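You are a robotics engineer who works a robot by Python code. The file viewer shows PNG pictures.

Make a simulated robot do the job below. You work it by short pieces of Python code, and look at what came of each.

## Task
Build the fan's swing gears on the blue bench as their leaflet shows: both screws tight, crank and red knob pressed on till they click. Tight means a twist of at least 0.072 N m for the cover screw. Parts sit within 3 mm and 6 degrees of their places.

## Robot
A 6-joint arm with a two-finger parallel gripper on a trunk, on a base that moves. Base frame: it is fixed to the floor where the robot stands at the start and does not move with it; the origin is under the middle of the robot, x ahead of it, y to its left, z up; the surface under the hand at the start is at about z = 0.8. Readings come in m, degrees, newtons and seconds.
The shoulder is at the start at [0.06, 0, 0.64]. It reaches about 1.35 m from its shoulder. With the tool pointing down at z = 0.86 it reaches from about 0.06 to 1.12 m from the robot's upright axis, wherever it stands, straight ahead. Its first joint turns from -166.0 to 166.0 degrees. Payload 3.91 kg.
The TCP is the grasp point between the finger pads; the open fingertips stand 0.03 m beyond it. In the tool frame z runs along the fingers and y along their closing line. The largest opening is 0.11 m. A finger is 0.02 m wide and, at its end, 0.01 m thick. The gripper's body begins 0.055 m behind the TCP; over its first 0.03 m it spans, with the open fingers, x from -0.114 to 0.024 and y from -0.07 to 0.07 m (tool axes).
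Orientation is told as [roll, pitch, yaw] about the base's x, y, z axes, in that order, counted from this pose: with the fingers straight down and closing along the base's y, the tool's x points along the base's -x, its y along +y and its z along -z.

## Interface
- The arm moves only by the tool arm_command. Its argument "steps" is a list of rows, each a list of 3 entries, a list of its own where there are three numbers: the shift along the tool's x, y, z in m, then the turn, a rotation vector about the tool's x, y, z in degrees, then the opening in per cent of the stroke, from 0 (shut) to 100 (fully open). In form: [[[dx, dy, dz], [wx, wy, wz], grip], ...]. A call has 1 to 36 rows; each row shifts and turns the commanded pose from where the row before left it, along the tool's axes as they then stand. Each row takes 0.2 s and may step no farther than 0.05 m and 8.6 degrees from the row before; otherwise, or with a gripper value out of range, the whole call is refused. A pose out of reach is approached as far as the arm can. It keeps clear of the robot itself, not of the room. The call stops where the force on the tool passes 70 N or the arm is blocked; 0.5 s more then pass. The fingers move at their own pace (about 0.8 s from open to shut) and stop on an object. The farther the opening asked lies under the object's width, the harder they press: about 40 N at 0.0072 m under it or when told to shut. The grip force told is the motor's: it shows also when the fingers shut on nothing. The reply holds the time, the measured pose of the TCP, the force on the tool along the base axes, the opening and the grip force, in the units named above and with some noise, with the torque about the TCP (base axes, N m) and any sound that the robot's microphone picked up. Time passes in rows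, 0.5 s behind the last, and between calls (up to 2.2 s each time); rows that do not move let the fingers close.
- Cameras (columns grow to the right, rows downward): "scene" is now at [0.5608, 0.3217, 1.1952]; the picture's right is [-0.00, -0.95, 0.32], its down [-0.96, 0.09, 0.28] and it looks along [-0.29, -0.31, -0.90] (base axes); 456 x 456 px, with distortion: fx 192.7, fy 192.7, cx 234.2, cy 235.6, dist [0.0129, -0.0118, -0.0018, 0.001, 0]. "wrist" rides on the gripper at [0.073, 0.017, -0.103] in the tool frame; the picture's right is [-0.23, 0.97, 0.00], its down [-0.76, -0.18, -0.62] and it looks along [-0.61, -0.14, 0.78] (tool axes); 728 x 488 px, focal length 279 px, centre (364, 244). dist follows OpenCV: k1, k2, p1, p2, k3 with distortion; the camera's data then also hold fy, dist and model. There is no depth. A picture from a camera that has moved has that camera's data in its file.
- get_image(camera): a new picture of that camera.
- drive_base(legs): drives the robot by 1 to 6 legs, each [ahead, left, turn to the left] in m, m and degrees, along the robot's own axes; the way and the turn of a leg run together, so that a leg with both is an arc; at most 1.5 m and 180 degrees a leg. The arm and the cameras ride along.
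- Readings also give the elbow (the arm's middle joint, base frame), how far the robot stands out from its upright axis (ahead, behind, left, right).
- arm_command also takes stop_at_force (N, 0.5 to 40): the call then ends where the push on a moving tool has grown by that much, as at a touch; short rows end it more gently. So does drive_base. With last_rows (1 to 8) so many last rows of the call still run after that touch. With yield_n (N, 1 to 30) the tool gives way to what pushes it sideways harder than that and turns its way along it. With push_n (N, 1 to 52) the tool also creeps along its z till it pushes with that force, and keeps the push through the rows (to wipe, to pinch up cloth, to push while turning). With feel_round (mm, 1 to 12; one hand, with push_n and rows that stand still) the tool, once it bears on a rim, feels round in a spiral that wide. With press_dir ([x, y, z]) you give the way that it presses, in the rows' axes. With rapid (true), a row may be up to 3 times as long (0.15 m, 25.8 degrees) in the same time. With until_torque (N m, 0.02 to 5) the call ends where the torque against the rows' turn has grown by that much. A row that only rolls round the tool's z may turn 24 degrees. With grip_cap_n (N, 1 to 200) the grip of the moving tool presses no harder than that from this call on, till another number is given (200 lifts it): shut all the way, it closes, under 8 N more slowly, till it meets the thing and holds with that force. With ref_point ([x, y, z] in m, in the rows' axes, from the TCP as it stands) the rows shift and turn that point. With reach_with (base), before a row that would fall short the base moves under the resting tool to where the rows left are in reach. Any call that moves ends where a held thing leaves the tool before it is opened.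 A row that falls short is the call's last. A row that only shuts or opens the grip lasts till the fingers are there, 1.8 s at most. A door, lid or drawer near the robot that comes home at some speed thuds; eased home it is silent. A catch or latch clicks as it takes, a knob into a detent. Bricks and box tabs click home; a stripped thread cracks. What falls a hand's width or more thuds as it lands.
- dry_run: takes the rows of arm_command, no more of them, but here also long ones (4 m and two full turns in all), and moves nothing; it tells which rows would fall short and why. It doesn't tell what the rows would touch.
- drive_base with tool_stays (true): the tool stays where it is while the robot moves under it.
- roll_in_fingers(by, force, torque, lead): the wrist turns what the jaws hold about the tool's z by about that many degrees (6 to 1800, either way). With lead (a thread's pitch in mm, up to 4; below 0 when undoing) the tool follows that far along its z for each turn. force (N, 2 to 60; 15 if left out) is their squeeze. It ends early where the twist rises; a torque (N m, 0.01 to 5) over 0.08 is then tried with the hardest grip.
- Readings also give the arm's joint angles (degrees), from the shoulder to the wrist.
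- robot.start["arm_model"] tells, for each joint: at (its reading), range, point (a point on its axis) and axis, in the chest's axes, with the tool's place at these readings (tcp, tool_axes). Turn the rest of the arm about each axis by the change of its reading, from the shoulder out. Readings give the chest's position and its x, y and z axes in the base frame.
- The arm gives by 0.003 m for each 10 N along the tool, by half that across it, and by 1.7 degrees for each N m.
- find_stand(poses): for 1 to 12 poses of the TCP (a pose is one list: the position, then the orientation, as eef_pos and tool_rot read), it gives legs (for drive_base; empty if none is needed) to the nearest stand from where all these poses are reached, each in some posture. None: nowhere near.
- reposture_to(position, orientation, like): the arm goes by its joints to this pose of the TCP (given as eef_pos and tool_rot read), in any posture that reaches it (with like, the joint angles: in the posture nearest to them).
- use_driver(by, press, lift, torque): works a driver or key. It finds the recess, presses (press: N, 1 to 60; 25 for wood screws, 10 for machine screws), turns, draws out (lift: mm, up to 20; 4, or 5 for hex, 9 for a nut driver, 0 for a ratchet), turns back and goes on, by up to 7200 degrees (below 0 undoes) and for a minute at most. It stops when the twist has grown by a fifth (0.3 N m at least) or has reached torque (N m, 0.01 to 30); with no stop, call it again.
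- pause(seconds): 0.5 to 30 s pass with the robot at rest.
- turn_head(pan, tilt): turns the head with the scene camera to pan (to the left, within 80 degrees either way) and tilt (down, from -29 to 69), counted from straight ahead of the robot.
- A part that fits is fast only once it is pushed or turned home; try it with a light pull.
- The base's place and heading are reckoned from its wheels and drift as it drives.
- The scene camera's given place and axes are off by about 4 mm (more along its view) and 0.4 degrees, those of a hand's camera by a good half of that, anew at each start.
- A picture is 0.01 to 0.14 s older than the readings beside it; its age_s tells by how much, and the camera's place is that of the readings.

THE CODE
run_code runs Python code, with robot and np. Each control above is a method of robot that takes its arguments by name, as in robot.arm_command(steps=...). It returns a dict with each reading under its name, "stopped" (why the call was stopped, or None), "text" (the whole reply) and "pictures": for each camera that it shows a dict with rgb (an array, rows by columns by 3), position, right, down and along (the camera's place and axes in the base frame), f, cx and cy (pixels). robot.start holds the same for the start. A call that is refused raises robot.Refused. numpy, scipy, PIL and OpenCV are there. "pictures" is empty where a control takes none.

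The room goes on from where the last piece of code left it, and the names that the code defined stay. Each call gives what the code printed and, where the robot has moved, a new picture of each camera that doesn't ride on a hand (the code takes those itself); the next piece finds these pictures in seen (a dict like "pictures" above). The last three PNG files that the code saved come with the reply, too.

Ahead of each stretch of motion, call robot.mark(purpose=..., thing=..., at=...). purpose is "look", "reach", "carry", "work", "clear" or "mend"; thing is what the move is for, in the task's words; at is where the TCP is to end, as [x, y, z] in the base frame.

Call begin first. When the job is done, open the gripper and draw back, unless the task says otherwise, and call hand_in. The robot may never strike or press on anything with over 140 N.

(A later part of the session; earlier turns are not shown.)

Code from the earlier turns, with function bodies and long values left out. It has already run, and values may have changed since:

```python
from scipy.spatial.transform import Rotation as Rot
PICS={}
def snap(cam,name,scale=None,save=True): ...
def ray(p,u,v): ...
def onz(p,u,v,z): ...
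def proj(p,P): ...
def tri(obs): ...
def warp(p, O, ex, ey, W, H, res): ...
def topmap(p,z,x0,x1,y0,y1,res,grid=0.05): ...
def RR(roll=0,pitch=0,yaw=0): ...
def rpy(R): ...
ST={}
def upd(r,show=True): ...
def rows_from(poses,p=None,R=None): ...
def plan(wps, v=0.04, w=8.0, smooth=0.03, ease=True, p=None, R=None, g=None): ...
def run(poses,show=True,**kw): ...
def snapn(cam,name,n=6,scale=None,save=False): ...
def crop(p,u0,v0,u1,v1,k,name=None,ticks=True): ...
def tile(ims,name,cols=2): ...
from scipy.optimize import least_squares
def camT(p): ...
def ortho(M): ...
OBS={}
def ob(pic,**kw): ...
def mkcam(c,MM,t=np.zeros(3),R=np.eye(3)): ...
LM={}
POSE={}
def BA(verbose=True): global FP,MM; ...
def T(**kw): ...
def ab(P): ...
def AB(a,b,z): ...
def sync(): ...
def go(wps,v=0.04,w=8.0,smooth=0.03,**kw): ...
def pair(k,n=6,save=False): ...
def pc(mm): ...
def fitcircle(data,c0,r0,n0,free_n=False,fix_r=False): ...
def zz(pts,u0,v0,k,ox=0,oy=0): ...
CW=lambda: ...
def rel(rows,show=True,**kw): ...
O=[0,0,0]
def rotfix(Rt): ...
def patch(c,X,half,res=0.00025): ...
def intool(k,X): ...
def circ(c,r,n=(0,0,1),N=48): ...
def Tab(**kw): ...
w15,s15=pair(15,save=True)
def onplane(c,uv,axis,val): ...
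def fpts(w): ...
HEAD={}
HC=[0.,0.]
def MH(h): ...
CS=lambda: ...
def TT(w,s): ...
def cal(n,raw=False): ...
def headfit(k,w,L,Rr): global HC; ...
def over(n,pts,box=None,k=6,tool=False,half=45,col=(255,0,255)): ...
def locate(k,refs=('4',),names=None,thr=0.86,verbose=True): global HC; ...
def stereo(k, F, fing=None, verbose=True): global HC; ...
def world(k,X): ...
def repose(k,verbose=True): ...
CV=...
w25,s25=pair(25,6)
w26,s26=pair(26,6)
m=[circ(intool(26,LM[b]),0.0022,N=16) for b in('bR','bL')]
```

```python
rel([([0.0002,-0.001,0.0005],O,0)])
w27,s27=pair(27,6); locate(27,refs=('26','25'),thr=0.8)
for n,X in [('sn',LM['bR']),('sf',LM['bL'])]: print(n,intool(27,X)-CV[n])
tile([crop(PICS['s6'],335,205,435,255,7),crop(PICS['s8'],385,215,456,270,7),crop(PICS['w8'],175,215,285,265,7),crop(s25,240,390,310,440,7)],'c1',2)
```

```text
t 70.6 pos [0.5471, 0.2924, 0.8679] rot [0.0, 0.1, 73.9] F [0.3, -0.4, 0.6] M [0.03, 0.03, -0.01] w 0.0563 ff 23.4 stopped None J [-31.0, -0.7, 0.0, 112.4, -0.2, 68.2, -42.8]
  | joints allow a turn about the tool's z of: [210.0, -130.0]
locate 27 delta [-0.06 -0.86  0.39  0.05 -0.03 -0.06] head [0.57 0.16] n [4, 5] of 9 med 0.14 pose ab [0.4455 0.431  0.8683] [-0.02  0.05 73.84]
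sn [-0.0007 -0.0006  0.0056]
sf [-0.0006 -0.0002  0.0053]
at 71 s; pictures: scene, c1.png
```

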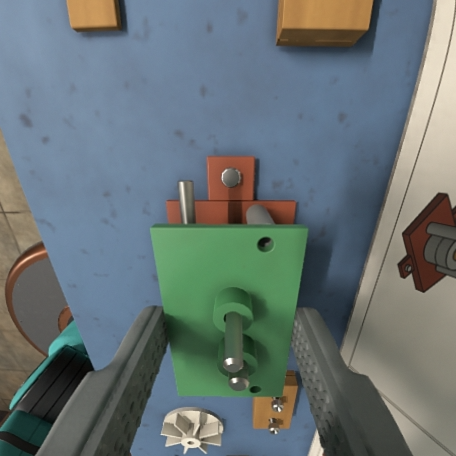

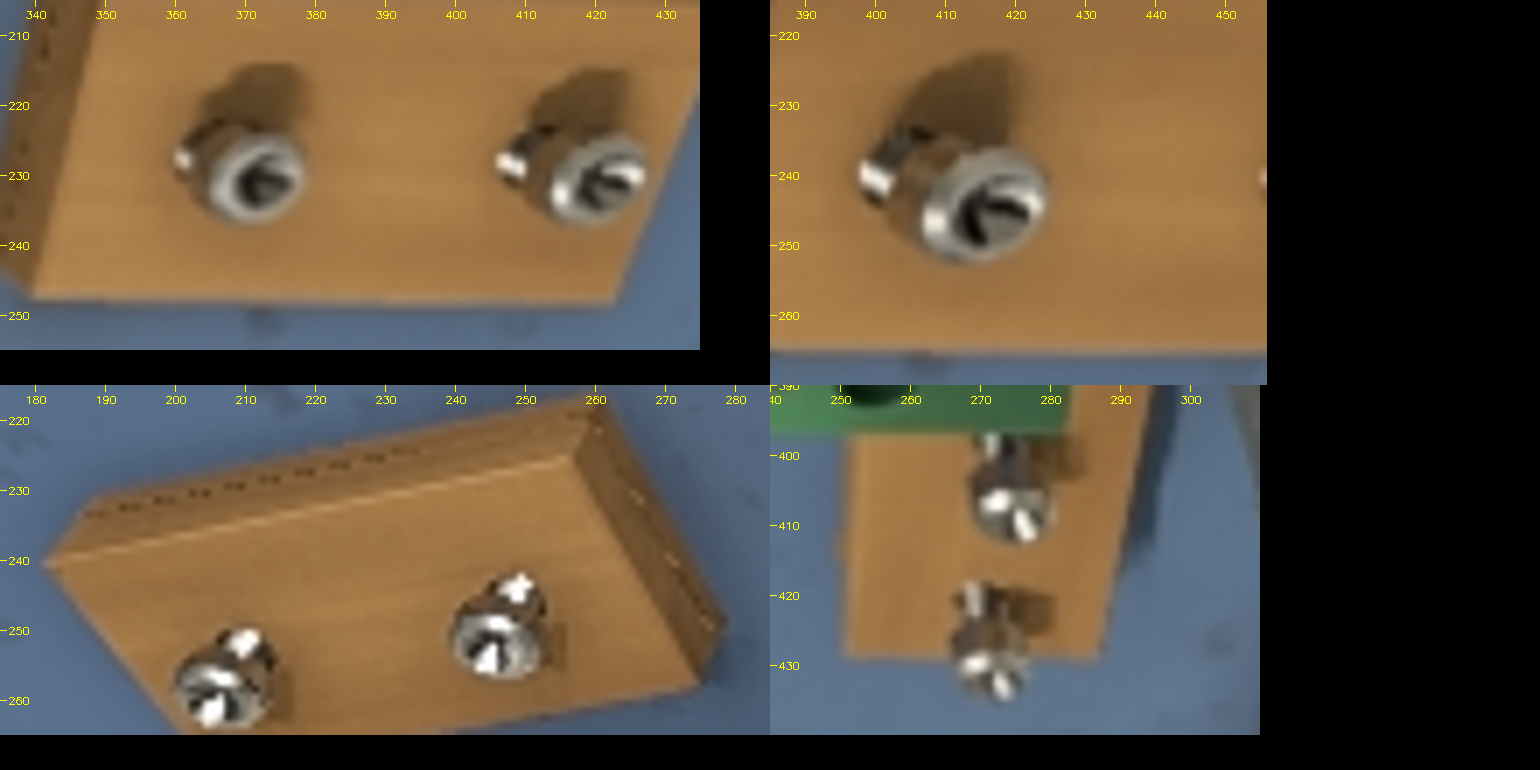

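```python
print(ab(LM['sA']),ab(LM['sB']),ab(LM['kFL']))
p0=ST['p'].copy()
robot.mark(purpose='clear',thing='green cover',at=(p0+[0,0,0.04]).tolist())
sync()
run([(p0,ST['R'],pc(62)),(p0,ST['R'],pc(68)),(p0+[0,0,0.012],ST['R'],pc(68)),(p0+[0,0,0.038],ST['R'],pc(62))])
w28,s28=pair(28,4); locate(28,refs=('24','20','4'),thr=0.8)
GS=np.array([LM['sA'][0],LM['sA'][1],0.856])
robot.mark(purpose='reach',thing='first cover screw',at=[GS[0],GS[1],0.847])
go([(p0+AB(0.004,-0.015,0.05),None,pc(40)),(GS+[0,0,0.05],None,pc(20)),(GS,None,pc(20))],v=0.028,smooth=0.02)
w29,s29=pair(29,6); locate(29,refs=('4','6','20'),thr=0.8); print(intool(29,LM['sA']))
m=[circ(LM[b]+[0,0,0.004],0.00305,N=16) for b in('bR','bL')]
tile([over('w29',[circ(LM['sA'],0.004,N=16)],half=30,k=10),over('s29',[circ(LM['sA'],0.004,N=16)],half=30,k=10),over('w28',m[:1],half=20,k=10),over('s28',m[1:],half=20,k=10)],'c1')
```

```text
[0.4807 0.3274 0.8194] [0.4807 0.2958 0.8198] [0.4646 0.3416 0.8125]
t 72.3 pos [0.5471, 0.2942, 0.9042] rot [0.0, 0.3, 73.9] F [-0.6, 1.5, -0.1] M [-0.02, 0.01, 0.03] w 0.0624 ff 0.1 stopped None J [-31.2, -1.5, 0.0, 109.2, -0.2, 72.5, -42.6]
  | joints allow a turn about the tool's z of: [210.0, -130.0]
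locate 28 delta [-0.13 -1.25  1.07  0.11  0.1  -0.08] head [0.47 0.13] n [7, 6] of 19 med 0.44 pose ab [0.445  0.4324 0.9053] [ 0.12  0.22 73.82]
t 74.4 pos [0.5513, 0.1795, 0.8564] rot [0.0, 0.0, 73.9] F [-0.2, -0.2, -0.6] M [0.01, 0.0, -0.02] w 0.0201 ff 0.1 stopped None J [-20.1, -4.6, 0.0, 117.6, 0.0, 66.8, -53.7]
  | joints allow a turn about the tool's z of: [220.0, -110.0]
locate 29 delta [ 0.14  0.73  0.74 -0.   -0.01  0.01] head [0.36 0.06] n [0, 4] of 4 med 0.45 pose ab [0.4804 0.3252 0.8571] [-0.01 -0.   73.91]
[-0.0022 -0.0003  0.0377]
at 74 s; pictures: scene, c1.png
```

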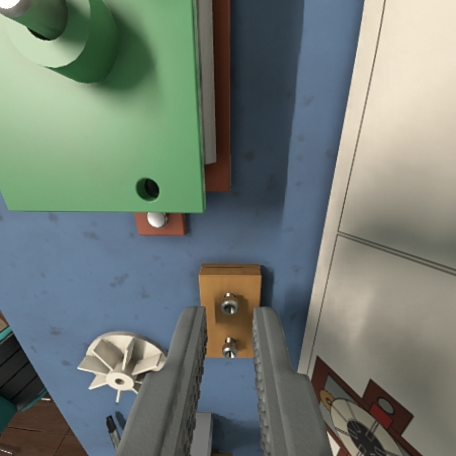

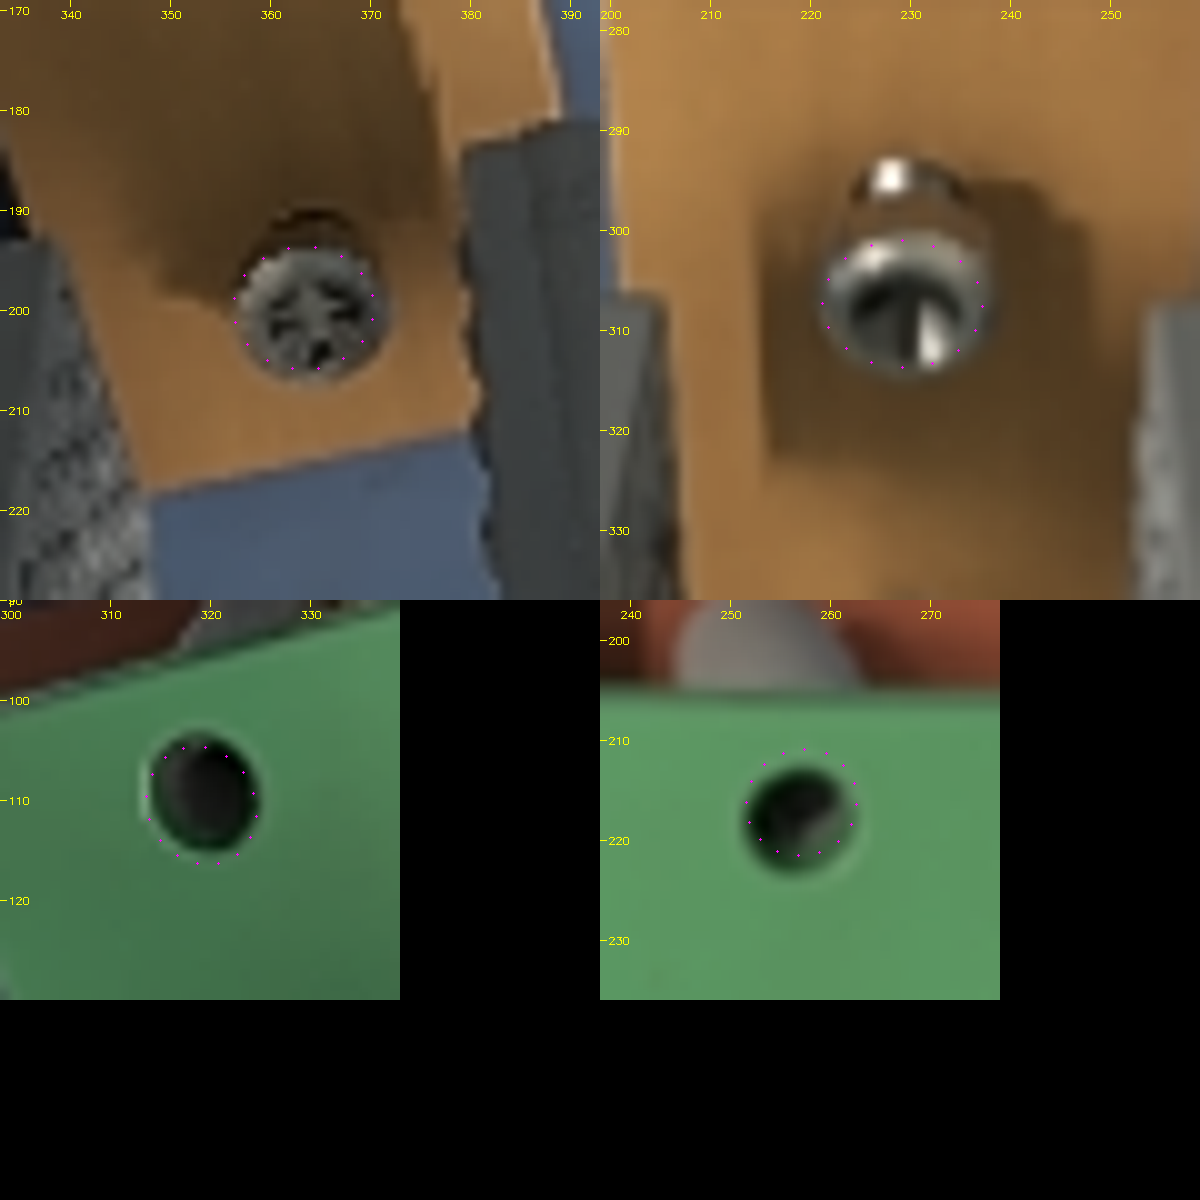

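```python
S=stereo(29,dict(top=((364.3,200.6),(229.8,307.6))),fing=(0.0201,(205.6,306.3),(253.8,307.2)))['top']; print(S)
print('dia',np.linalg.norm(onplane(CS(),(220.8,307.6),2,S[2])-onplane(CS(),(238.6,307.6),2,S[2])))
print('head top edge',onplane(CS(),(229.8,300),0,S[0]-0.0044),'head bottom',onplane(CS(),(229.8,296),0,S[0]-0.0044),'entry',onplane(CS(),(229.8,292.7),0,S[0]-0.0028))
print('shank dia',np.linalg.norm(onplane(CS(),(224.2,297),2,0.044)-onplane(CS(),(235.6,297),2,0.044)))
print('block edge',TT((364,215.3),(230,275)))
```

```text
head [0.63 0.08] gaps [0.0]
[-0.0025  0.0002  0.0372]
dia 0.00883499914637079
head top edge [-0.0069  0.0002  0.0376] head bottom [-0.0069  0.0003  0.0405] entry [-0.0053  0.0005  0.0451]
shank dia 0.006011971816944896
block edge (array([-0.0166, -0.0014,  0.0441]), [0.0018, 0.0018])
at 74 s; pictures: none, as the robot has not moved
```

```python
rel([([-0.0025,0.0002,0.005],O,pc(18)),([0,0,0.005],O,pc(17)),([0,0,0.0018],O,pc(16)),(O,O,pc(16)),(O,O,0)],grip_cap_n=25)
w30,s30=pair(30,6)
m=[circ([0,0,0.0257],0.0044,N=24)]
tile([over('w30',m,tool=True,half=30,k=10),over('s30',m,tool=True,half=30,k=10)],'c1')
```

```text
t 75.9 pos [0.5532, 0.1813, 0.8465] rot [0.2, 0.2, 73.9] F [-0.2, -0.8, -0.3] M [0.0, 0.03, -0.01] w 0.0079 ff 29.7 stopped None J [-20.3, -4.0, 0.0, 118.2, -0.1, 65.8, -53.6]
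  | mean force: [0.26, 0.09, 0.39]
  | joints allow a turn about the tool's z of: [220.0, -110.0]
at 76 s; pictures: scene, c1.png
```

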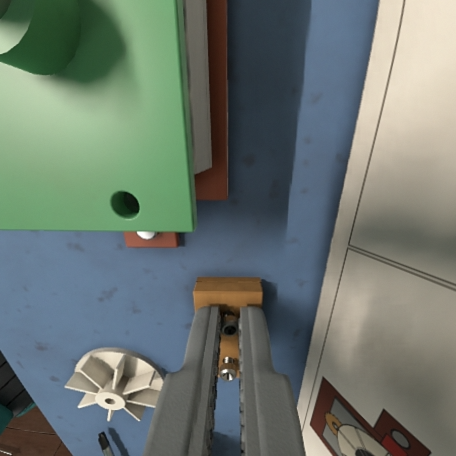

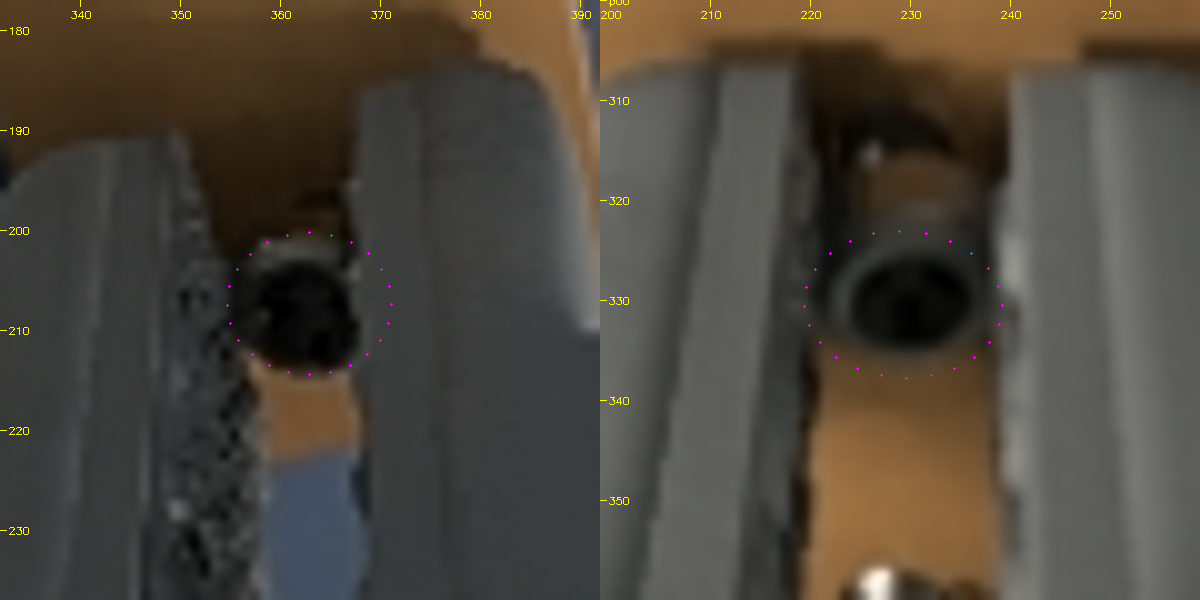

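```python
tg=np.array([LM['bL'][0],LM['bL'][1],0.888])
robot.mark(purpose='carry',thing='first cover screw',at=[tg[0],tg[1],0.876])
p0=ST['p'].copy(); sync()
ps=[(p0+[0,0,0.005],ST['R'],0),(p0+[0,0,0.015],ST['R'],0)]
ps+=plan([(p0+[0,0,0.06],None,0),(AB(0.475,0.38,0.925),None,0),(tg+[0,0,0.037],None,0),(tg,None,0)],v=0.03,smooth=0.015,p=ps[-1][0],R=ps[-1][1])
run(ps)
w31,s31=pair(31,6); locate(31,refs=('24','18','20','28'),thr=0.8); print(intool(31,LM['bL']))
m=[circ(intool(31,LM['bL']+[0,0,0.004]),0.00305,N=16),circ([-0.0004,0,0.0257],0.0044,N=24),circ([-0.0004,0,0.0393],0.0025,N=12)]
tile([over('w31',m,tool=True,half=35,k=10),over('s31',m,tool=True,half=35,k=10)],'c1')
```

```text
t 78.6 pos [0.5717, 0.3317, 0.886] rot [0.2, 0.3, 73.9] F [-0.7, 0.6, -0.4] M [0.01, -0.01, -0.01] w 0.0078 ff 29.4 stopped None J [-33.0, 2.7, 0.0, 106.4, -0.1, 71.0, -40.9]
  | joints allow a turn about the tool's z of: [210.0, -130.0]
locate 31 delta [-1.3  -1.58  0.53 -0.01 -0.    0.05] head [0.24 0.1 ] n [1, 5] of 6 med 0.48 pose ab [0.4573 0.4746 0.8865] [ 0.2   0.31 73.95]
[ 0.0009 -0.0024  0.0505]
at 79 s; pictures: scene, c1.png
```

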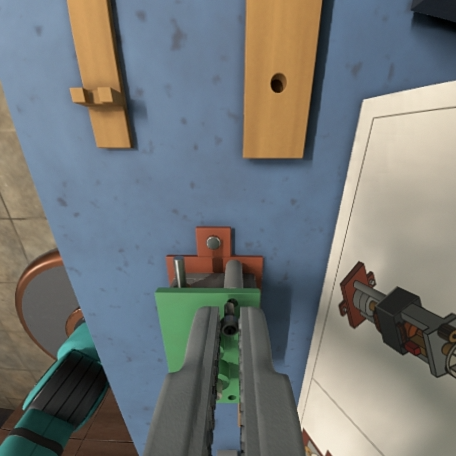

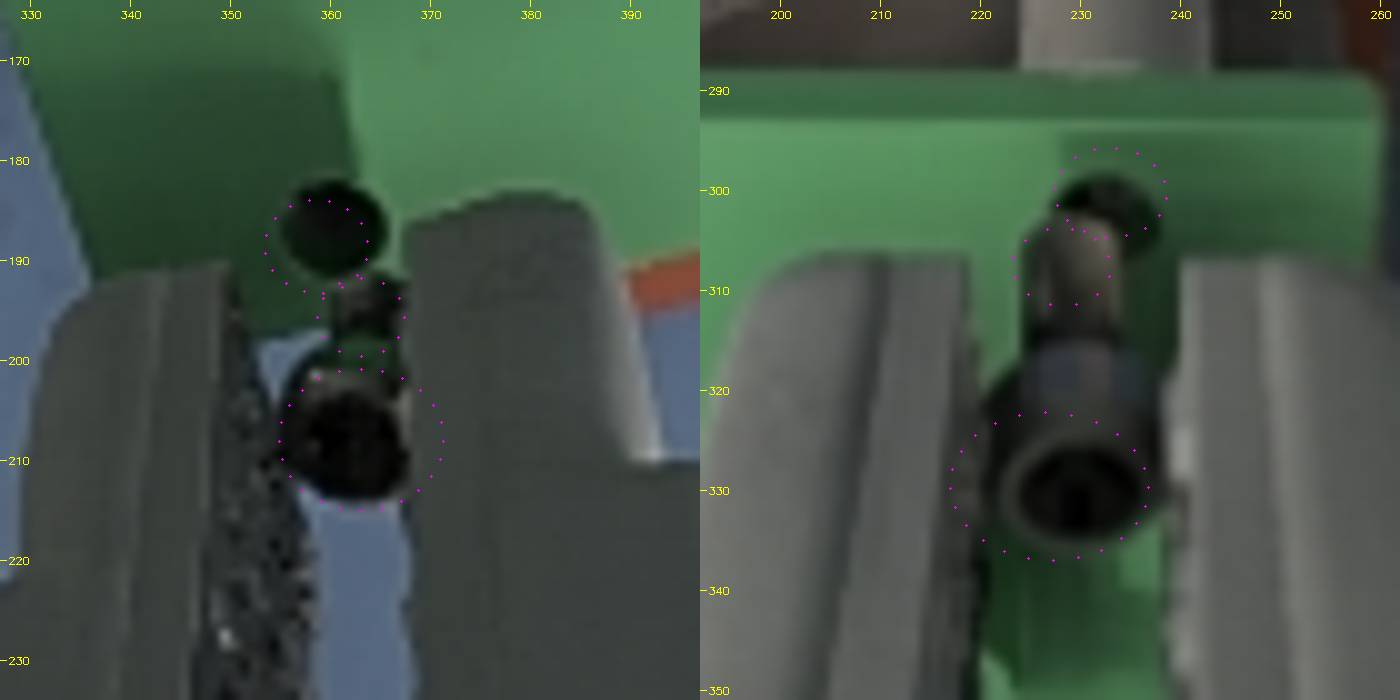

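```python
Hh=stereo(31,dict(h=((360.4,186.9),(232.6,302.8))),fing=(0.0078,(219,306.5),(240.2,306.9)))['h']; print('cover hole',Hh)
repose(31); print('boss',intool(31,LM['bL']))
def tipfit(wuv,suv,r):
    s=least_squares(lambda X:np.r_[proj(CW(),X*1e-3+[r,0,0])[0]-wuv,proj(CS(),X*1e-3-[r,0,0])[0]-suv],[0.1,0.1,40]); return s.x*1e-3,s.fun.round(1)
print('tip',tipfit((362.8,191),(229.3,302),0.0025),'head underside',tipfit((362,197.7),(229.6,315),0.0044),'recess',TT((362.6,208.5),(229.8,330.3)))
```

```text
head [0.62 0.1 ] gaps [0.0]
cover hole [ 0.0022 -0.001   0.0459]
repose 31 [0.4586 0.4745 0.8864] [ 0.18  0.29 73.93] rms 0.63 ['s:boL', 'w:tLF', 's:tLF', 's:tLB', 's:pFL', 's:gBR']
boss [ 0.0009 -0.0011  0.0503]
tip (array([-0.0005,  0.0005,  0.0405]), array([ 0.2, -0. ,  0.2,  0. ])) head underside (array([-0.0007,  0.0001,  0.0297]), array([-0.4,  0.1, -0.3, -0. ])) recess (array([-0.0004, -0.0003,  0.0255]), [0.0, 0.0])
at 79 s; pictures: none, as the robot has not moved
```

```python
# fixed landmarks with the head's play held at the value fitted on the fingertips
def loc2(k,refs):
    global HC
    h=list(HC); locate(k,refs=refs,thr=0.8,verbose=False); HC=HEAD[str(k)]=h; repose(k)
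CHL=world(31,Hh)
rel([([0.0024,-0.0012,0.002],O,0),([0,0,0.002],O,0)])
w32,s32=pair(32,6); loc2(32,('31',)); print('cover hole',intool(32,CHL),'boss',intool(32,LM['bL']))
m=[circ(intool(32,CHL),0.00305,N=16),circ([-0.0005,0.0003,0.0405],0.0025,N=12)]
tile([over('w32',m,tool=True,half=20,k=10),over('s32',m,tool=True,half=20,k=10)],'c1')
```

```text
t 79.4 pos [0.5725, 0.3272, 0.8815] rot [0.2, 0.2, 73.9] F [-1.1, 1.1, -0.7] M [0.01, -0.02, 0.03] w 0.0078 ff 29.0 stopped None J [-32.6, 2.7, 0.0, 106.9, 0.0, 70.5, -41.3]
  | joints allow a turn about the tool's z of: [210.0, -130.0]
repose 32 [0.4604 0.471  0.8822] [ 0.18  0.21 73.95] rms 0.3 ['s:boL', 'w:tLF', 's:tLF', 's:tLB', 's:pFL', 's:gBR']
cover hole [-0.0013  0.0008  0.0417] boss [-0.0025  0.0007  0.0461]
at 79 s; pictures: scene, c1.png
```

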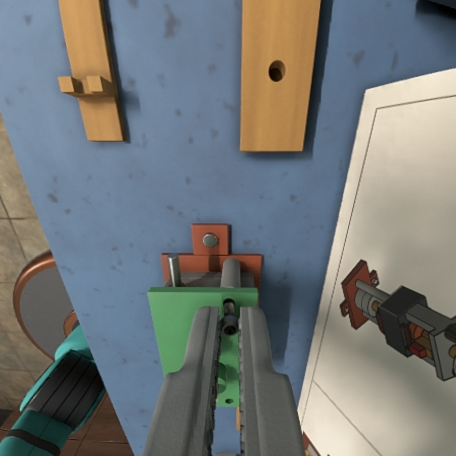

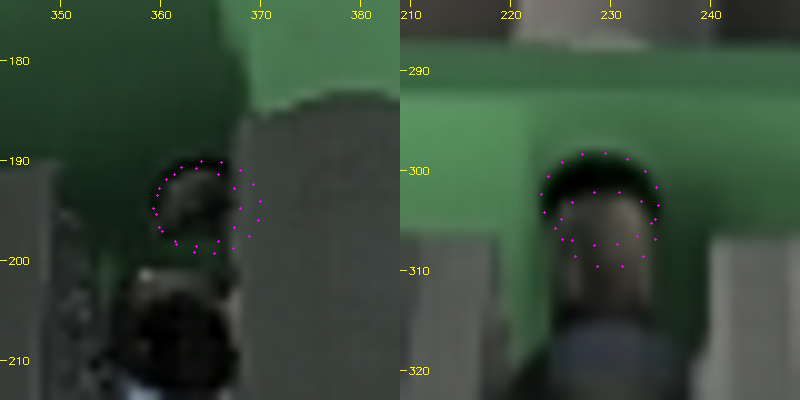

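```python
rel([([-0.0007,0.0004,0.0003],O,0),([0,0,0.001],O,0),([0,0,0.001],O,0),([0,0,0.001],O,0),([0,0,0.0007],O,0)],stop_at_force=3)
w33,s33=pair(33,6); loc2(33,('31','32')); print('cover hole',intool(33,CHL),'boss',intool(33,LM['bL']))
m=[circ(intool(33,CHL),0.00305,N=16),circ([-0.0005,0.0001,0.0265],0.0044,N=24)]
tile([over('w33',m,tool=True,half=25,k=10),over('s33',m,tool=True,half=25,k=10)],'c1')
```

```text
t 80.7 pos [0.5722, 0.327, 0.8788] rot [0.2, 0.2, 73.9] F [0.5, -0.4, 0.3] M [0.02, 0.04, 0.0] w 0.0078 ff 28.9 stopped None J [-32.7, 2.8, 0.0, 107.2, -0.1, 70.1, -41.1]
  | joints allow a turn about the tool's z of: [210.0, -130.0]
repose 33 [0.4598 0.4719 0.8783] [ 0.19  0.2  73.95] rms 0.14 ['s:boL', 'w:tLF', 's:tLF', 's:tLB', 's:pFL', 's:gBR']
cover hole [-0.0004  0.0002  0.0378] boss [-0.0016  0.0001  0.0422]
at 81 s; pictures: scene, c1.png
```

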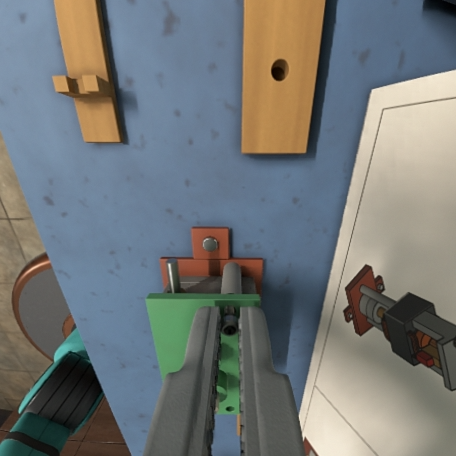

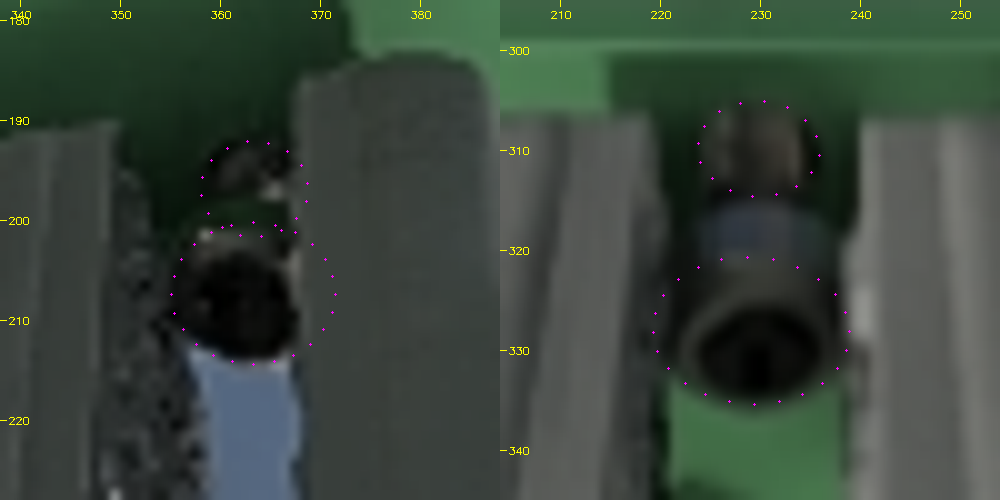

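```python
rel([([-0.001,0,0.0002],O,0),([0,0,0.0006],O,0)]+[([0,0,0.001],O,0)]*5,stop_at_force=3.5)
w34,s34=pair(34,6); loc2(34,('33','32')); print('cover hole',intool(34,CHL),'boss',intool(34,LM['bL']))
m=[circ(intool(34,LM['bL']+[0,0,0.0044]),0.00305,N=16),circ([-0.0005,0.0001,0.0265],0.0044,N=24)]
tile([over('w34',m,tool=True,half=25,k=10),over('s34',m,tool=True,half=25,k=10)],'c1')
```

```text
t 82.6 pos [0.5711, 0.329, 0.8728] rot [0.2, 0.3, 73.9] F [-2.7, -0.5, 1.4] M [0.0, 0.06, -0.02] w 0.0078 ff 29.2 stopped stopped in row 7: the force on the tool changed by as much as was asked; the commanded pose now lies on the row's line, as far along as the tool got J [-32.7, 3.1, 0.0, 107.4, 0.0, 69.7, -41.2]
  | joints allow a turn about the tool's z of: [210.0, -130.0]
  | stopped in row 7: the force on the tool changed by as much as was asked; the commanded pose now lies on the row's line, as far along as the tool got
repose 34 [0.4599 0.4727 0.873 ] [ 0.19  0.3  73.91] rms 0.37 ['s:boL', 'w:tLF', 's:tLF', 's:tLB', 's:pFL', 's:gBR']
cover hole [0.0004 0.0003 0.0325] boss [-0.0009  0.0002  0.0369]
at 83 s; pictures: scene, c1.png
```

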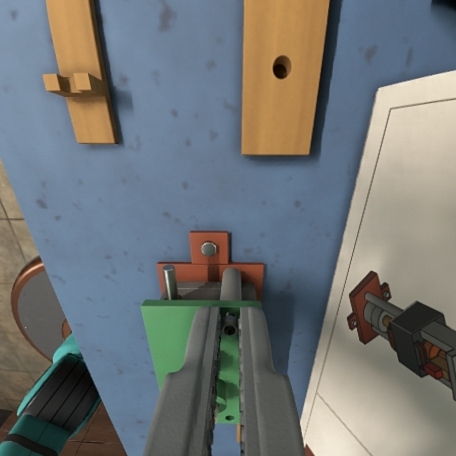

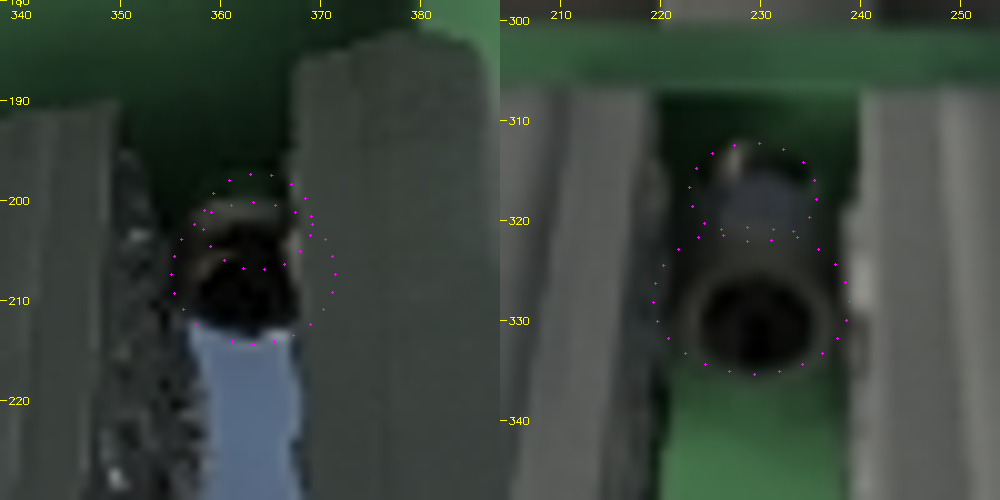

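```python
robot.mark(purpose='work',thing='first cover screw',at=(ST['p']-[0,0,0.002]).tolist())
def turnrows(deg,g,dz=0,step=20):
    n=int(np.ceil(abs(deg)/step)); return [([0,0,dz/n],[0,0,deg/n],g)]*n
rel([([0,0.0002,0.0004],[0,0,8],0)]+turnrows(190,0,0.0005),until_torque=0.1)
w35,s35=pair(35,6)
m=[circ([-0.0005,0.0001,0.0265],0.0044,N=24)]
tile([over('w35',m,tool=True,half=70,k=5),over('s35',m,tool=True,half=70,k=5)],'c1')
```

```text
t 85.4 pos [0.5711, 0.3292, 0.8723] rot [0.1, -0.2, -124.0] F [-2.4, 0.2, 1.6] M [-0.04, 0.05, 0.02] w 0.0078 ff 29.2 stopped None J [-32.8, 3.1, 0.0, 107.5, -0.1, 69.5, 156.9]
  | joints allow a turn about the tool's z of: [10.0, -330.0]
at 85 s; pictures: scene, c1.png
```

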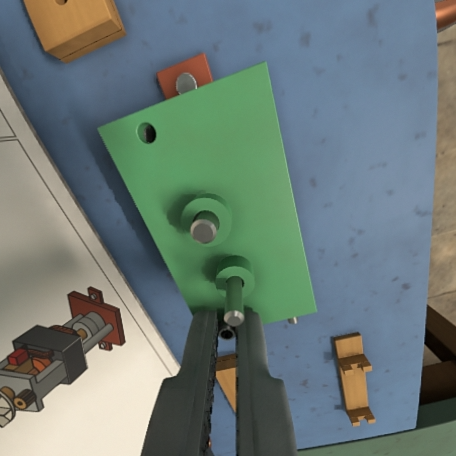

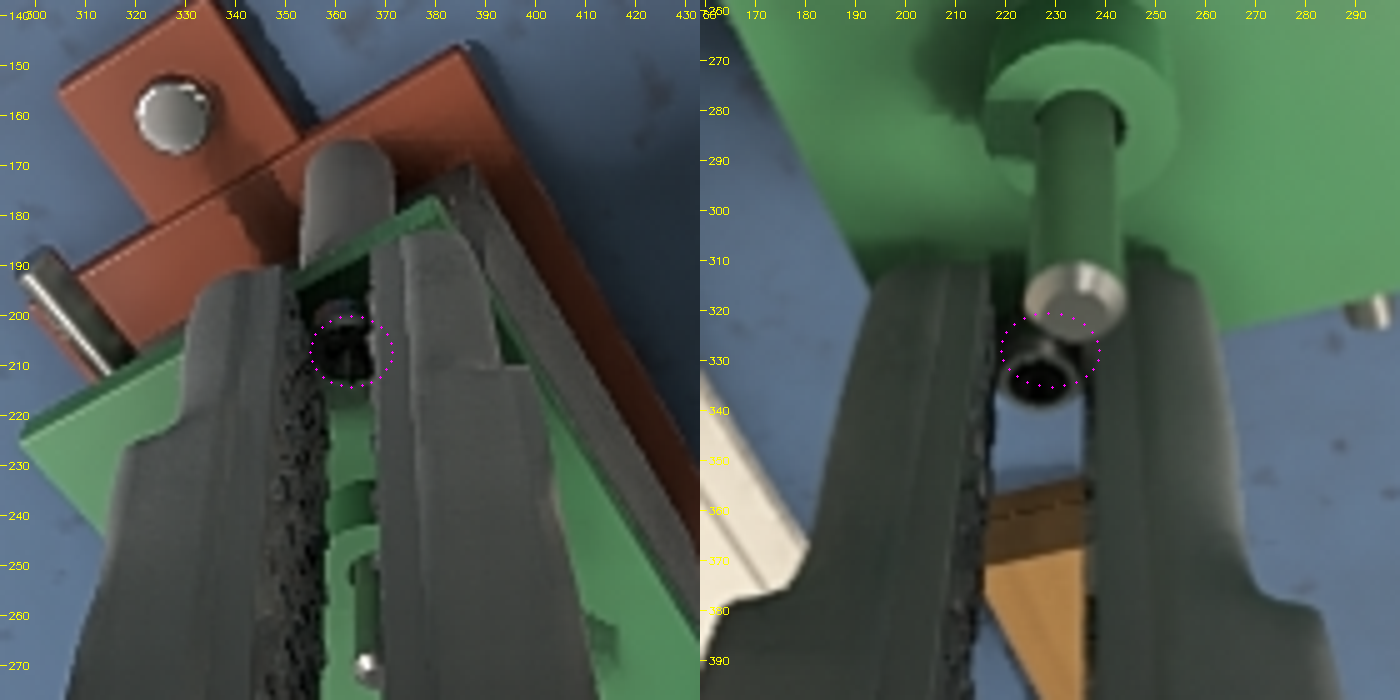

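```python
p0=ST['p'].copy()
robot.mark(purpose='clear',thing='first cover screw',at=(p0+[0,0,0.035]).tolist())
sync()
run([(p0,ST['R'],pc(15)),(p0+[0,0,0.003],ST['R'],pc(15)),(p0+[0,0,0.016],ST['R'],pc(16)),(p0+[0,0,0.034],ST['R'],pc(20))])
w36,s36=pair(36,4)
GS=np.array([LM['sB'][0],LM['sB'][1],0.856])
robot.mark(purpose='reach',thing='second cover screw',at=[GS[0],GS[1],0.847])
go([(AB(0.463,0.44,0.92),RR(0.1,0,-85),pc(20)),(AB(0.475,0.36,0.915),RR(0.1,0,0),pc(20)),(GS+[0,0,0.035],RR(0.1,0,62),pc(20)),(GS,RR(0.1,0,74),pc(20))],v=0.025,w=21,smooth=0.02)
w37,s37=pair(37,6)
tile([over('w37',[circ(LM['sB'],0.004,N=16)],half=30,k=9),over('s37',[circ(LM['sB'],0.004,N=16)],half=30,k=9),over('w36',[circ(LM['bL']+[0,0,0.0095],0.0044,N=16)],half=25,k=9),over('s36',[circ(LM['bL']+[0,0,0.0095],0.0044,N=16)],half=25,k=9)],'c1')
```

```text
t 87.1 pos [0.5731, 0.3298, 0.9059] rot [0.0, -0.4, -123.9] F [-0.7, 0.4, -0.1] M [0.0, -0.02, -0.02] w 0.02 ff 0.1 stopped None J [-32.8, 2.4, 0.0, 104.7, -0.2, 73.2, 156.9]
  | joints allow a turn about the tool's z of: [10.0, -330.0]
Traceback (most recent call last):
  File "code63", line 9, in <module>
    go([(AB(0.463,0.44,0.92),RR(0.1,0,-85),pc(20)),(AB(0.475,0.36,0.915),RR(0.1,0,0),pc(20)),(GS+[0,0,0.035],RR(0.1,0,62),pc(20)),(GS,RR(0.1,0,74),pc(20))],v=0.025,w=21,smooth=0.02)
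    ~~^^^^^^^^^^^^^^^^^^^^^^^^^^^^^^^^^^^^^^^^^^^^^^^^^^^^^^^^^^^^^^^^^^^^^^^^^^^^^^^^^^^^^^^^^^^^^^^^^^^^^^^^^^^^^^^^^^^^^^^^^^^^^^^^^^^^^^^^^^^^^^^^^^^^^^^^^^^^^^^^^^^^^^^^^^^^^^^
  File "code13", line 4, in go
    sync(); return run(plan(wps,v,w,smooth),**kw)
                   ~~~^^^^^^^^^^^^^^^^^^^^^^^^^^^
  File "code5", line 47, in run
    r=robot.arm_command(steps=rows_from(ch),**kw); upd(r,show)
Refused: row 1 steps farther than a row can; nothing moved
at 87 s; pictures: scene
```

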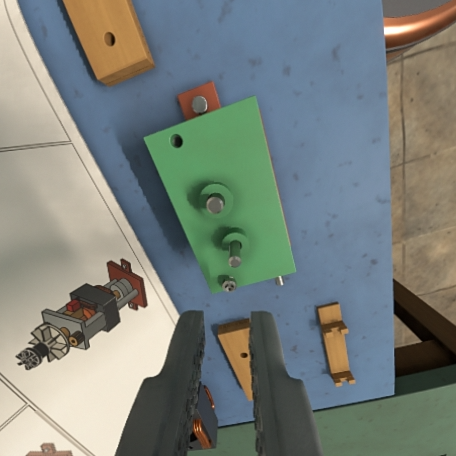

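```python
def RZ(R,deg): return R@Rot.from_rotvec([0,0,deg],degrees=True).as_matrix()
Rn=ST['R'].copy()
go([(AB(0.463,0.44,0.922),RZ(Rn,-39),pc(20)),(AB(0.475,0.36,0.917),RZ(Rn,-124),pc(20)),(GS+[0,0,0.035],RZ(Rn,-186),pc(20)),(GS,RZ(Rn,-198),pc(20))],v=0.025,w=18,smooth=0.02,rapid=True)
w37,s37=pair(37,6)
tile([over('w37',[circ(LM['sB'],0.004,N=16)],half=30,k=9),over('s37',[circ(LM['sB'],0.004,N=16)],half=30,k=9),over('w36',[circ(LM['bL']+[0,0,0.0095],0.0044,N=16)],half=25,k=9),over('s36',[circ(LM['bL']+[0,0,0.0095],0.0044,N=16)],half=25,k=9)],'c1')
```

```text
t 90.2 pos [0.5426, 0.1529, 0.8549] rot [0.0, 0.2, 74.1] F [0.7, 0.4, -0.5] M [-0.01, -0.01, 0.02] w 0.02 ff 0.1 stopped None J [-17.6, -6.2, 0.0, 119.2, -0.2, 66.9, -56.4]
  | joints allow a turn about the tool's z of: [220.0, -110.0]
at 90 s; pictures: scene, c1.png
```

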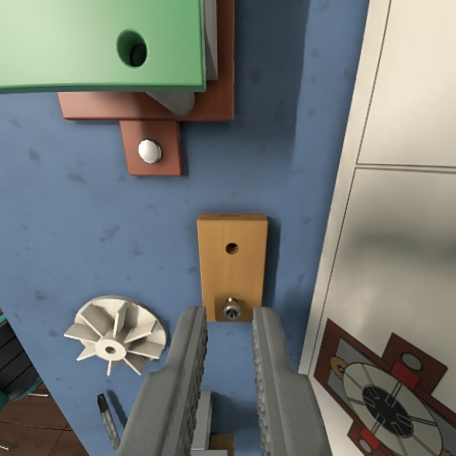

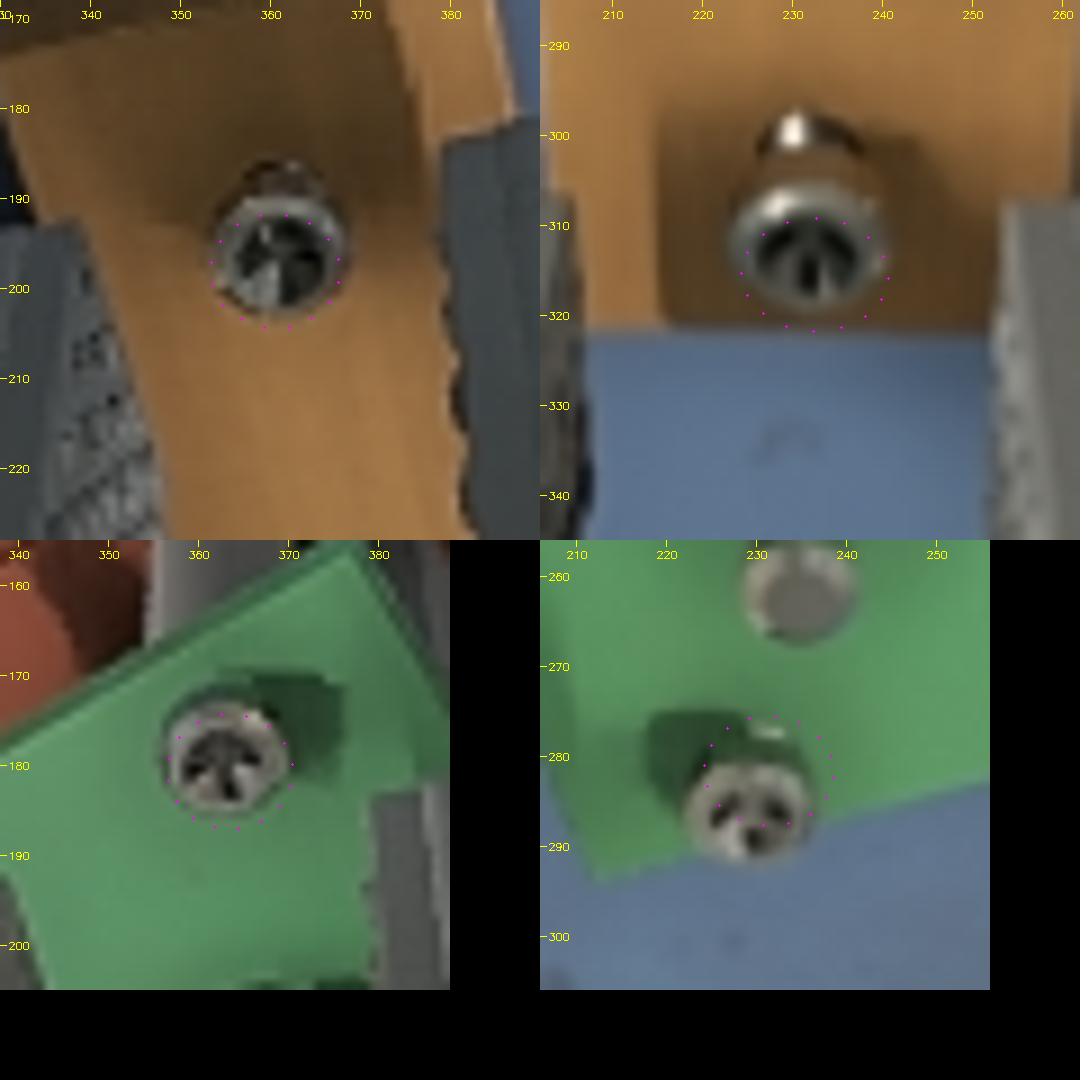

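```python
from scipy.ndimage import map_coordinates, gaussian_filter
c15=mkcam('s',MH(HEAD['15']))
def seg(a,b,n): return [np.array(a)+(np.array(b)-np.array(a))*t for t in np.linspace(0,1,n)]
def grad(p):
    I=np.log(gaussian_filter(p['rgb'].astype(float),(0.6,0.6,0))+20); gy,gx=np.gradient(I,axis=(0,1)); return gx,gy
def edge(g,uv,n):
    return np.sqrt(sum((map_coordinates(g[0][...,c],uv[:,::-1].T-0.5,order=1)*n[:,0]+map_coordinates(g[1][...,c],uv[:,::-1].T-0.5,order=1)*n[:,1])**2 for c in range(3)))
SIL=[];SN=[];SS=[];g15=grad(s15)
for a,b,n,sy in [((190,306.2),(204,306.2),10,1),((180,318),(168.5,357),14,1),((153,372.3),(160,371.7),6,1),((146,378),(132,405),8,1),((255,307.2),(269,307.2),10,-1),((279.5,319),(288.5,358),14,-1),((297,373.3),(304,374.3),6,-1),((308,380),(318,405),8,-1)]:
    d=np.subtract(b,a);nn=np.array([-d[1],d[0]])/np.linalg.norm(d)
    for q in seg(a,b,n):
        ts=np.arange(-2,2.01,0.1); e=edge(g15,q+ts[:,None]*nn,np.tile(nn,(len(ts),1))); q=q+nn*(ts*e**4).sum()/(e**4).sum()
        SIL.append(onplane(c15,q,0,-0.0095)-[0,sy*0.0197/2,0]);SN.append(nn);SS.append(sy)
SIL=np.array(SIL);SN=np.array(SN);SS=np.array(SS)
def autohead(k,w,verbose=True):
    global HC
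    g=grad(PICS['s%s'%k]);P=SIL+np.outer(SS,[0,w/2,0])
    f=lambda h: np.sqrt(edge(g,proj(mkcam('s',MH(h)),P),SN)).sum()
    h=max(((a,b) for a in np.arange(-0.4,1.1,0.1) for b in np.arange(-0.9,0.6,0.1)),key=f)
    h=max(((h[0]+a,h[1]+b) for a in np.arange(-0.1,0.11,0.02) for b in np.arange(-0.1,0.11,0.02)),key=f)
    HC=HEAD[str(k)]=list(h)
    if verbose: print('autohead',k,np.round(h,2))
for k,w in [(5,0.0245),(29,0.0201),(31,0.0078),(35,0.0078),(36,0.02),(37,0.02)]: autohead(k,w)
HEAD['5']=[0,0]
S=TT((361.2,196.6),(231.7,312.2)); print(S)
```

```text
autohead 5 [-0.2   0.02]
autohead 29 [0.72 0.14]
autohead 31 [0.72 0.1 ]
autohead 35 [-0.   -0.52]
autohead 36 [ 0.18 -0.52]
autohead 37 [0.66 0.1 ]
(array([ 0.0005, -0.0008,  0.0372]), [0.0001, 0.0001])
at 90 s; pictures: none, as the robot has not moved
```

```python
rel([([0.0005,-0.0008,0.005],O,pc(18)),([0,0,0.004],O,pc(17)),([0,0,0.0017],O,pc(16)),(O,O,pc(16)),(O,O,0)])
assert 0.007<ST['r']['width']<0.009
tg=np.array([LM['bR'][0],LM['bR'][1],0.887])
robot.mark(purpose='carry',thing='second cover screw',at=[tg[0],tg[1],0.874])
p0=ST['p'].copy(); sync(); Rn=ST['R'].copy()
ps=[(p0+[0,0,0.005],Rn,0),(p0+[0,0,0.015],Rn,0)]
ps+=plan([(p0+[0,0,0.05],RZ(Rn,-20),0),(tg+[0,0,0.016],RZ(Rn,-82),0),(tg,RZ(Rn,-90),0)],v=0.03,w=8.4,smooth=0.03,p=ps[-1][0],R=ps[-1][1])
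run(ps)
w38,s38=pair(38,6); autohead(38,ST['r']['width']); loc2(38,('4','24','6','20')); print(intool(38,LM['bR']))
m=[circ(intool(38,LM['bR']+[0,0,0.0044]),0.00305,N=16),circ([0,0,0.0275],0.0044,N=24),circ([0,0,0.0415],0.0025,N=12)]
tile([over('w38',m,tool=True,half=30,k=11),over('s38',m,tool=True,half=30,k=11)],'c1')
```

```text
t 92.1 pos [0.5429, 0.1514, 0.8449] rot [0.2, 0.4, 74.1] F [0.2, -0.2, 0.5] M [0.01, 0.01, -0.01] w 0.0079 ff 29.3 stopped None J [-17.4, -5.7, 0.0, 120.0, -0.2, 66.0, -56.7]
  | mean force: [-0.04, 0.08, 0.04]
  | joints allow a turn about the tool's z of: [230.0, -110.0]
t 95.4 pos [0.549, 0.2445, 0.887] rot [0.1, 0.0, 163.9] F [-0.4, 0.2, 0.7] M [0.02, 0.03, 0.0] w 0.0079 ff 29.6 stopped None J [-26.7, -3.1, 0.0, 112.8, 0.0, 70.3, -137.3]
  | joints allow a turn about the tool's z of: [310.0, -30.0]
autohead 38 [ 0.68 -0.38]
repose 38 [0.4605 0.3872 0.8872] [  0.12  -0.07 164.  ] rms 0.29 ['w:boR', 'w:tRF', 's:tRF', 'w:tRB', 's:tRB', 's:pFR', 'w:kFR', 's:kFR', 'w:kBR', 's:kBR', 'w:gFR', 'w:gBR']
[-0.0008 -0.0016  0.0511]
at 95 s; pictures: scene, c1.png
```

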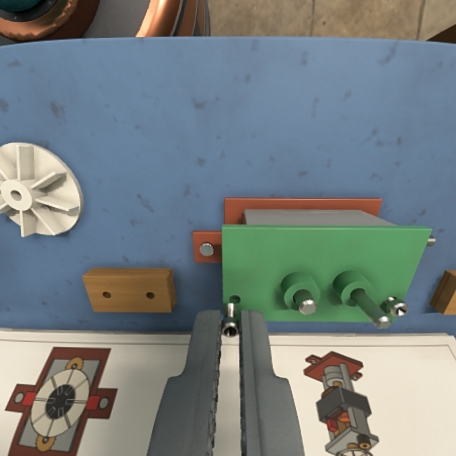

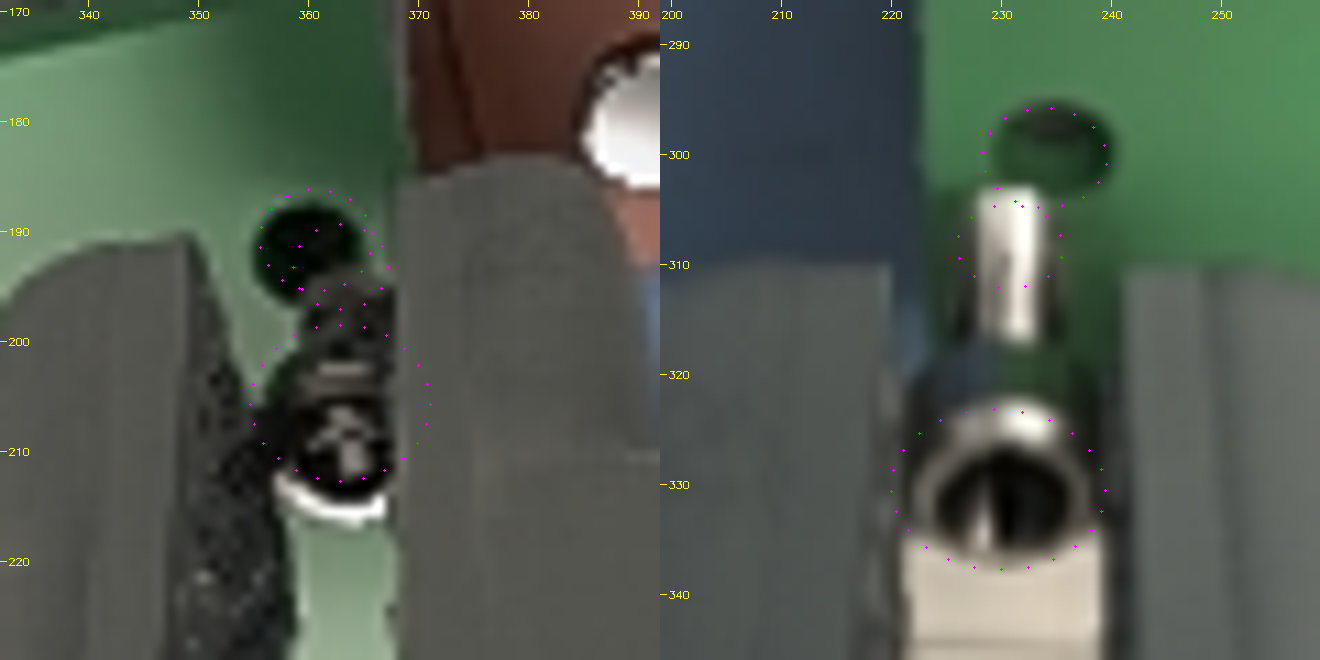

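```python
Hh=stereo(38,dict(h=((360,191.9),(234.7,299.5))),fing=(0.0079,(219.9,309.9),(241,310.2)))['h']; repose(38); CHR=world(38,Hh)
print('cover hole',Hh,'boss',intool(38,LM['bR']))
tip,e=tipfit((363.3,193.2),(230.8,302.9),0.0025); print('tip',tip,e,'underside',tipfit((363,199.5),(230.7,317),0.0044),'recess',TT((363.2,209.7),(230.3,331.6)))
d=(Hh+intool(38,LM['bR']))/2-tip; print(d)
rel([([d[0]*0.85,d[1]*0.85,0.002],O,0),([0,0,0.002],O,0)])
w39,s39=pair(39,6); loc2(39,('38',)); print('cover hole',intool(39,CHR)-tip,'boss',intool(39,LM['bR'])-tip)
```

```text
head [ 0.74 -0.38] gaps [0.0002]
repose 38 [0.4605 0.3873 0.8871] [  0.12  -0.06 164.  ] rms 0.37 ['w:boR', 'w:tRF', 's:tRF', 'w:tRB', 's:tRB', 's:pFR', 'w:kFR', 's:kFR', 'w:kBR', 's:kBR', 'w:gFR', 'w:gBR']
cover hole [-0.0014 -0.002   0.0467] boss [-0.0008 -0.0015  0.051 ]
tip [-0.002   0.0002  0.0405] [-0.2  0.  -0.2 -0. ] underside (array([-0.0017,  0.0001,  0.0295]), array([-0.9,  0.1, -0.8, -0.1])) recess (array([-0.0014, -0.0002,  0.0257]), [0.0, 0.0])
[ 0.0008 -0.0019  0.0084]
t 96.2 pos [0.5508, 0.2474, 0.8831] rot [0.1, 0.0, 163.9] F [0.2, -0.1, -0.3] M [-0.01, 0.01, -0.02] w 0.0079 ff 29.6 stopped None J [-26.7, -2.8, 0.0, 112.8, 0.0, 70.0, -137.3]
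  | joints allow a turn about the tool's z of: [310.0, -30.0]
repose 39 [0.4616 0.3891 0.8835] [  0.12  -0.03 164.04] rms 0.09 ['w:boR', 'w:tRF', 's:tRF', 'w:tRB', 's:tRB', 's:pFR', 'w:kFR', 's:kFR', 'w:kBR', 's:kBR', 'w:gFR', 'w:gBR']
cover hole [-0.0006 -0.0003  0.0026] boss [0.     0.0001 0.0069]
at 96 s; pictures: scene
```

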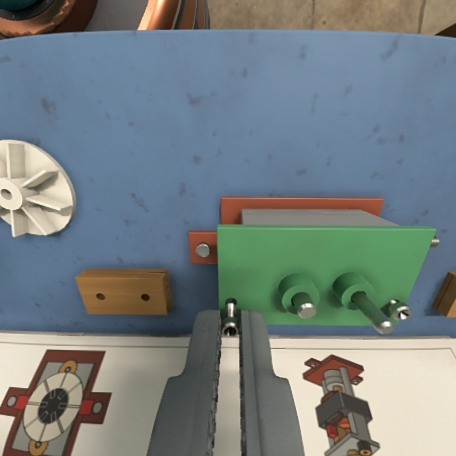

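```python
rel([([-0.0002,-0.0001,0.001],O,0)]+[([0,0,0.0012],O,0)]*9,stop_at_force=3.5)
w40,s40=pair(40,6); loc2(40,('38','39')); print('cover hole',intool(40,CHR)-tip,'boss',intool(40,LM['bR'])-tip)
m=[circ(intool(40,CHR),0.00305,N=16),circ([-0.0015,0.0,0.0265],0.0044,N=24)]
tile([over('w40',m,tool=True,half=25,k=10),over('s40',m,tool=True,half=25,k=10)],'c1')
```

```text
t 98.7 pos [0.5507, 0.2468, 0.874] rot [0.1, 0.0, 163.9] F [0.9, -1.1, 1.6] M [-0.02, -0.08, -0.01] w 0.0079 ff 29.9 stopped stopped in row 10: the force on the tool changed by as much as was asked; the commanded pose now lies on the row's line, as far along as the tool got J [-26.8, -2.6, 0.0, 113.7, -0.1, 68.9, -137.2]
  | joints allow a turn about the tool's z of: [310.0, -30.0]
  | stopped in row 10: the force on the tool changed by as much as was asked; the commanded pose now lies on the row's line, as far along as the tool got
repose 40 [0.461  0.389  0.8735] [  0.12  -0.   164.01] rms 0.1 ['w:boR', 'w:tRF', 's:tRF', 'w:tRB', 's:tRB', 's:pFR', 'w:kFR', 's:kFR', 'w:kBR', 's:kBR', 'w:gFR', 'w:gBR']
cover hole [-0.     -0.0004 -0.0074] boss [ 0.0006  0.0001 -0.0031]
at 99 s; pictures: scene, c1.png
```

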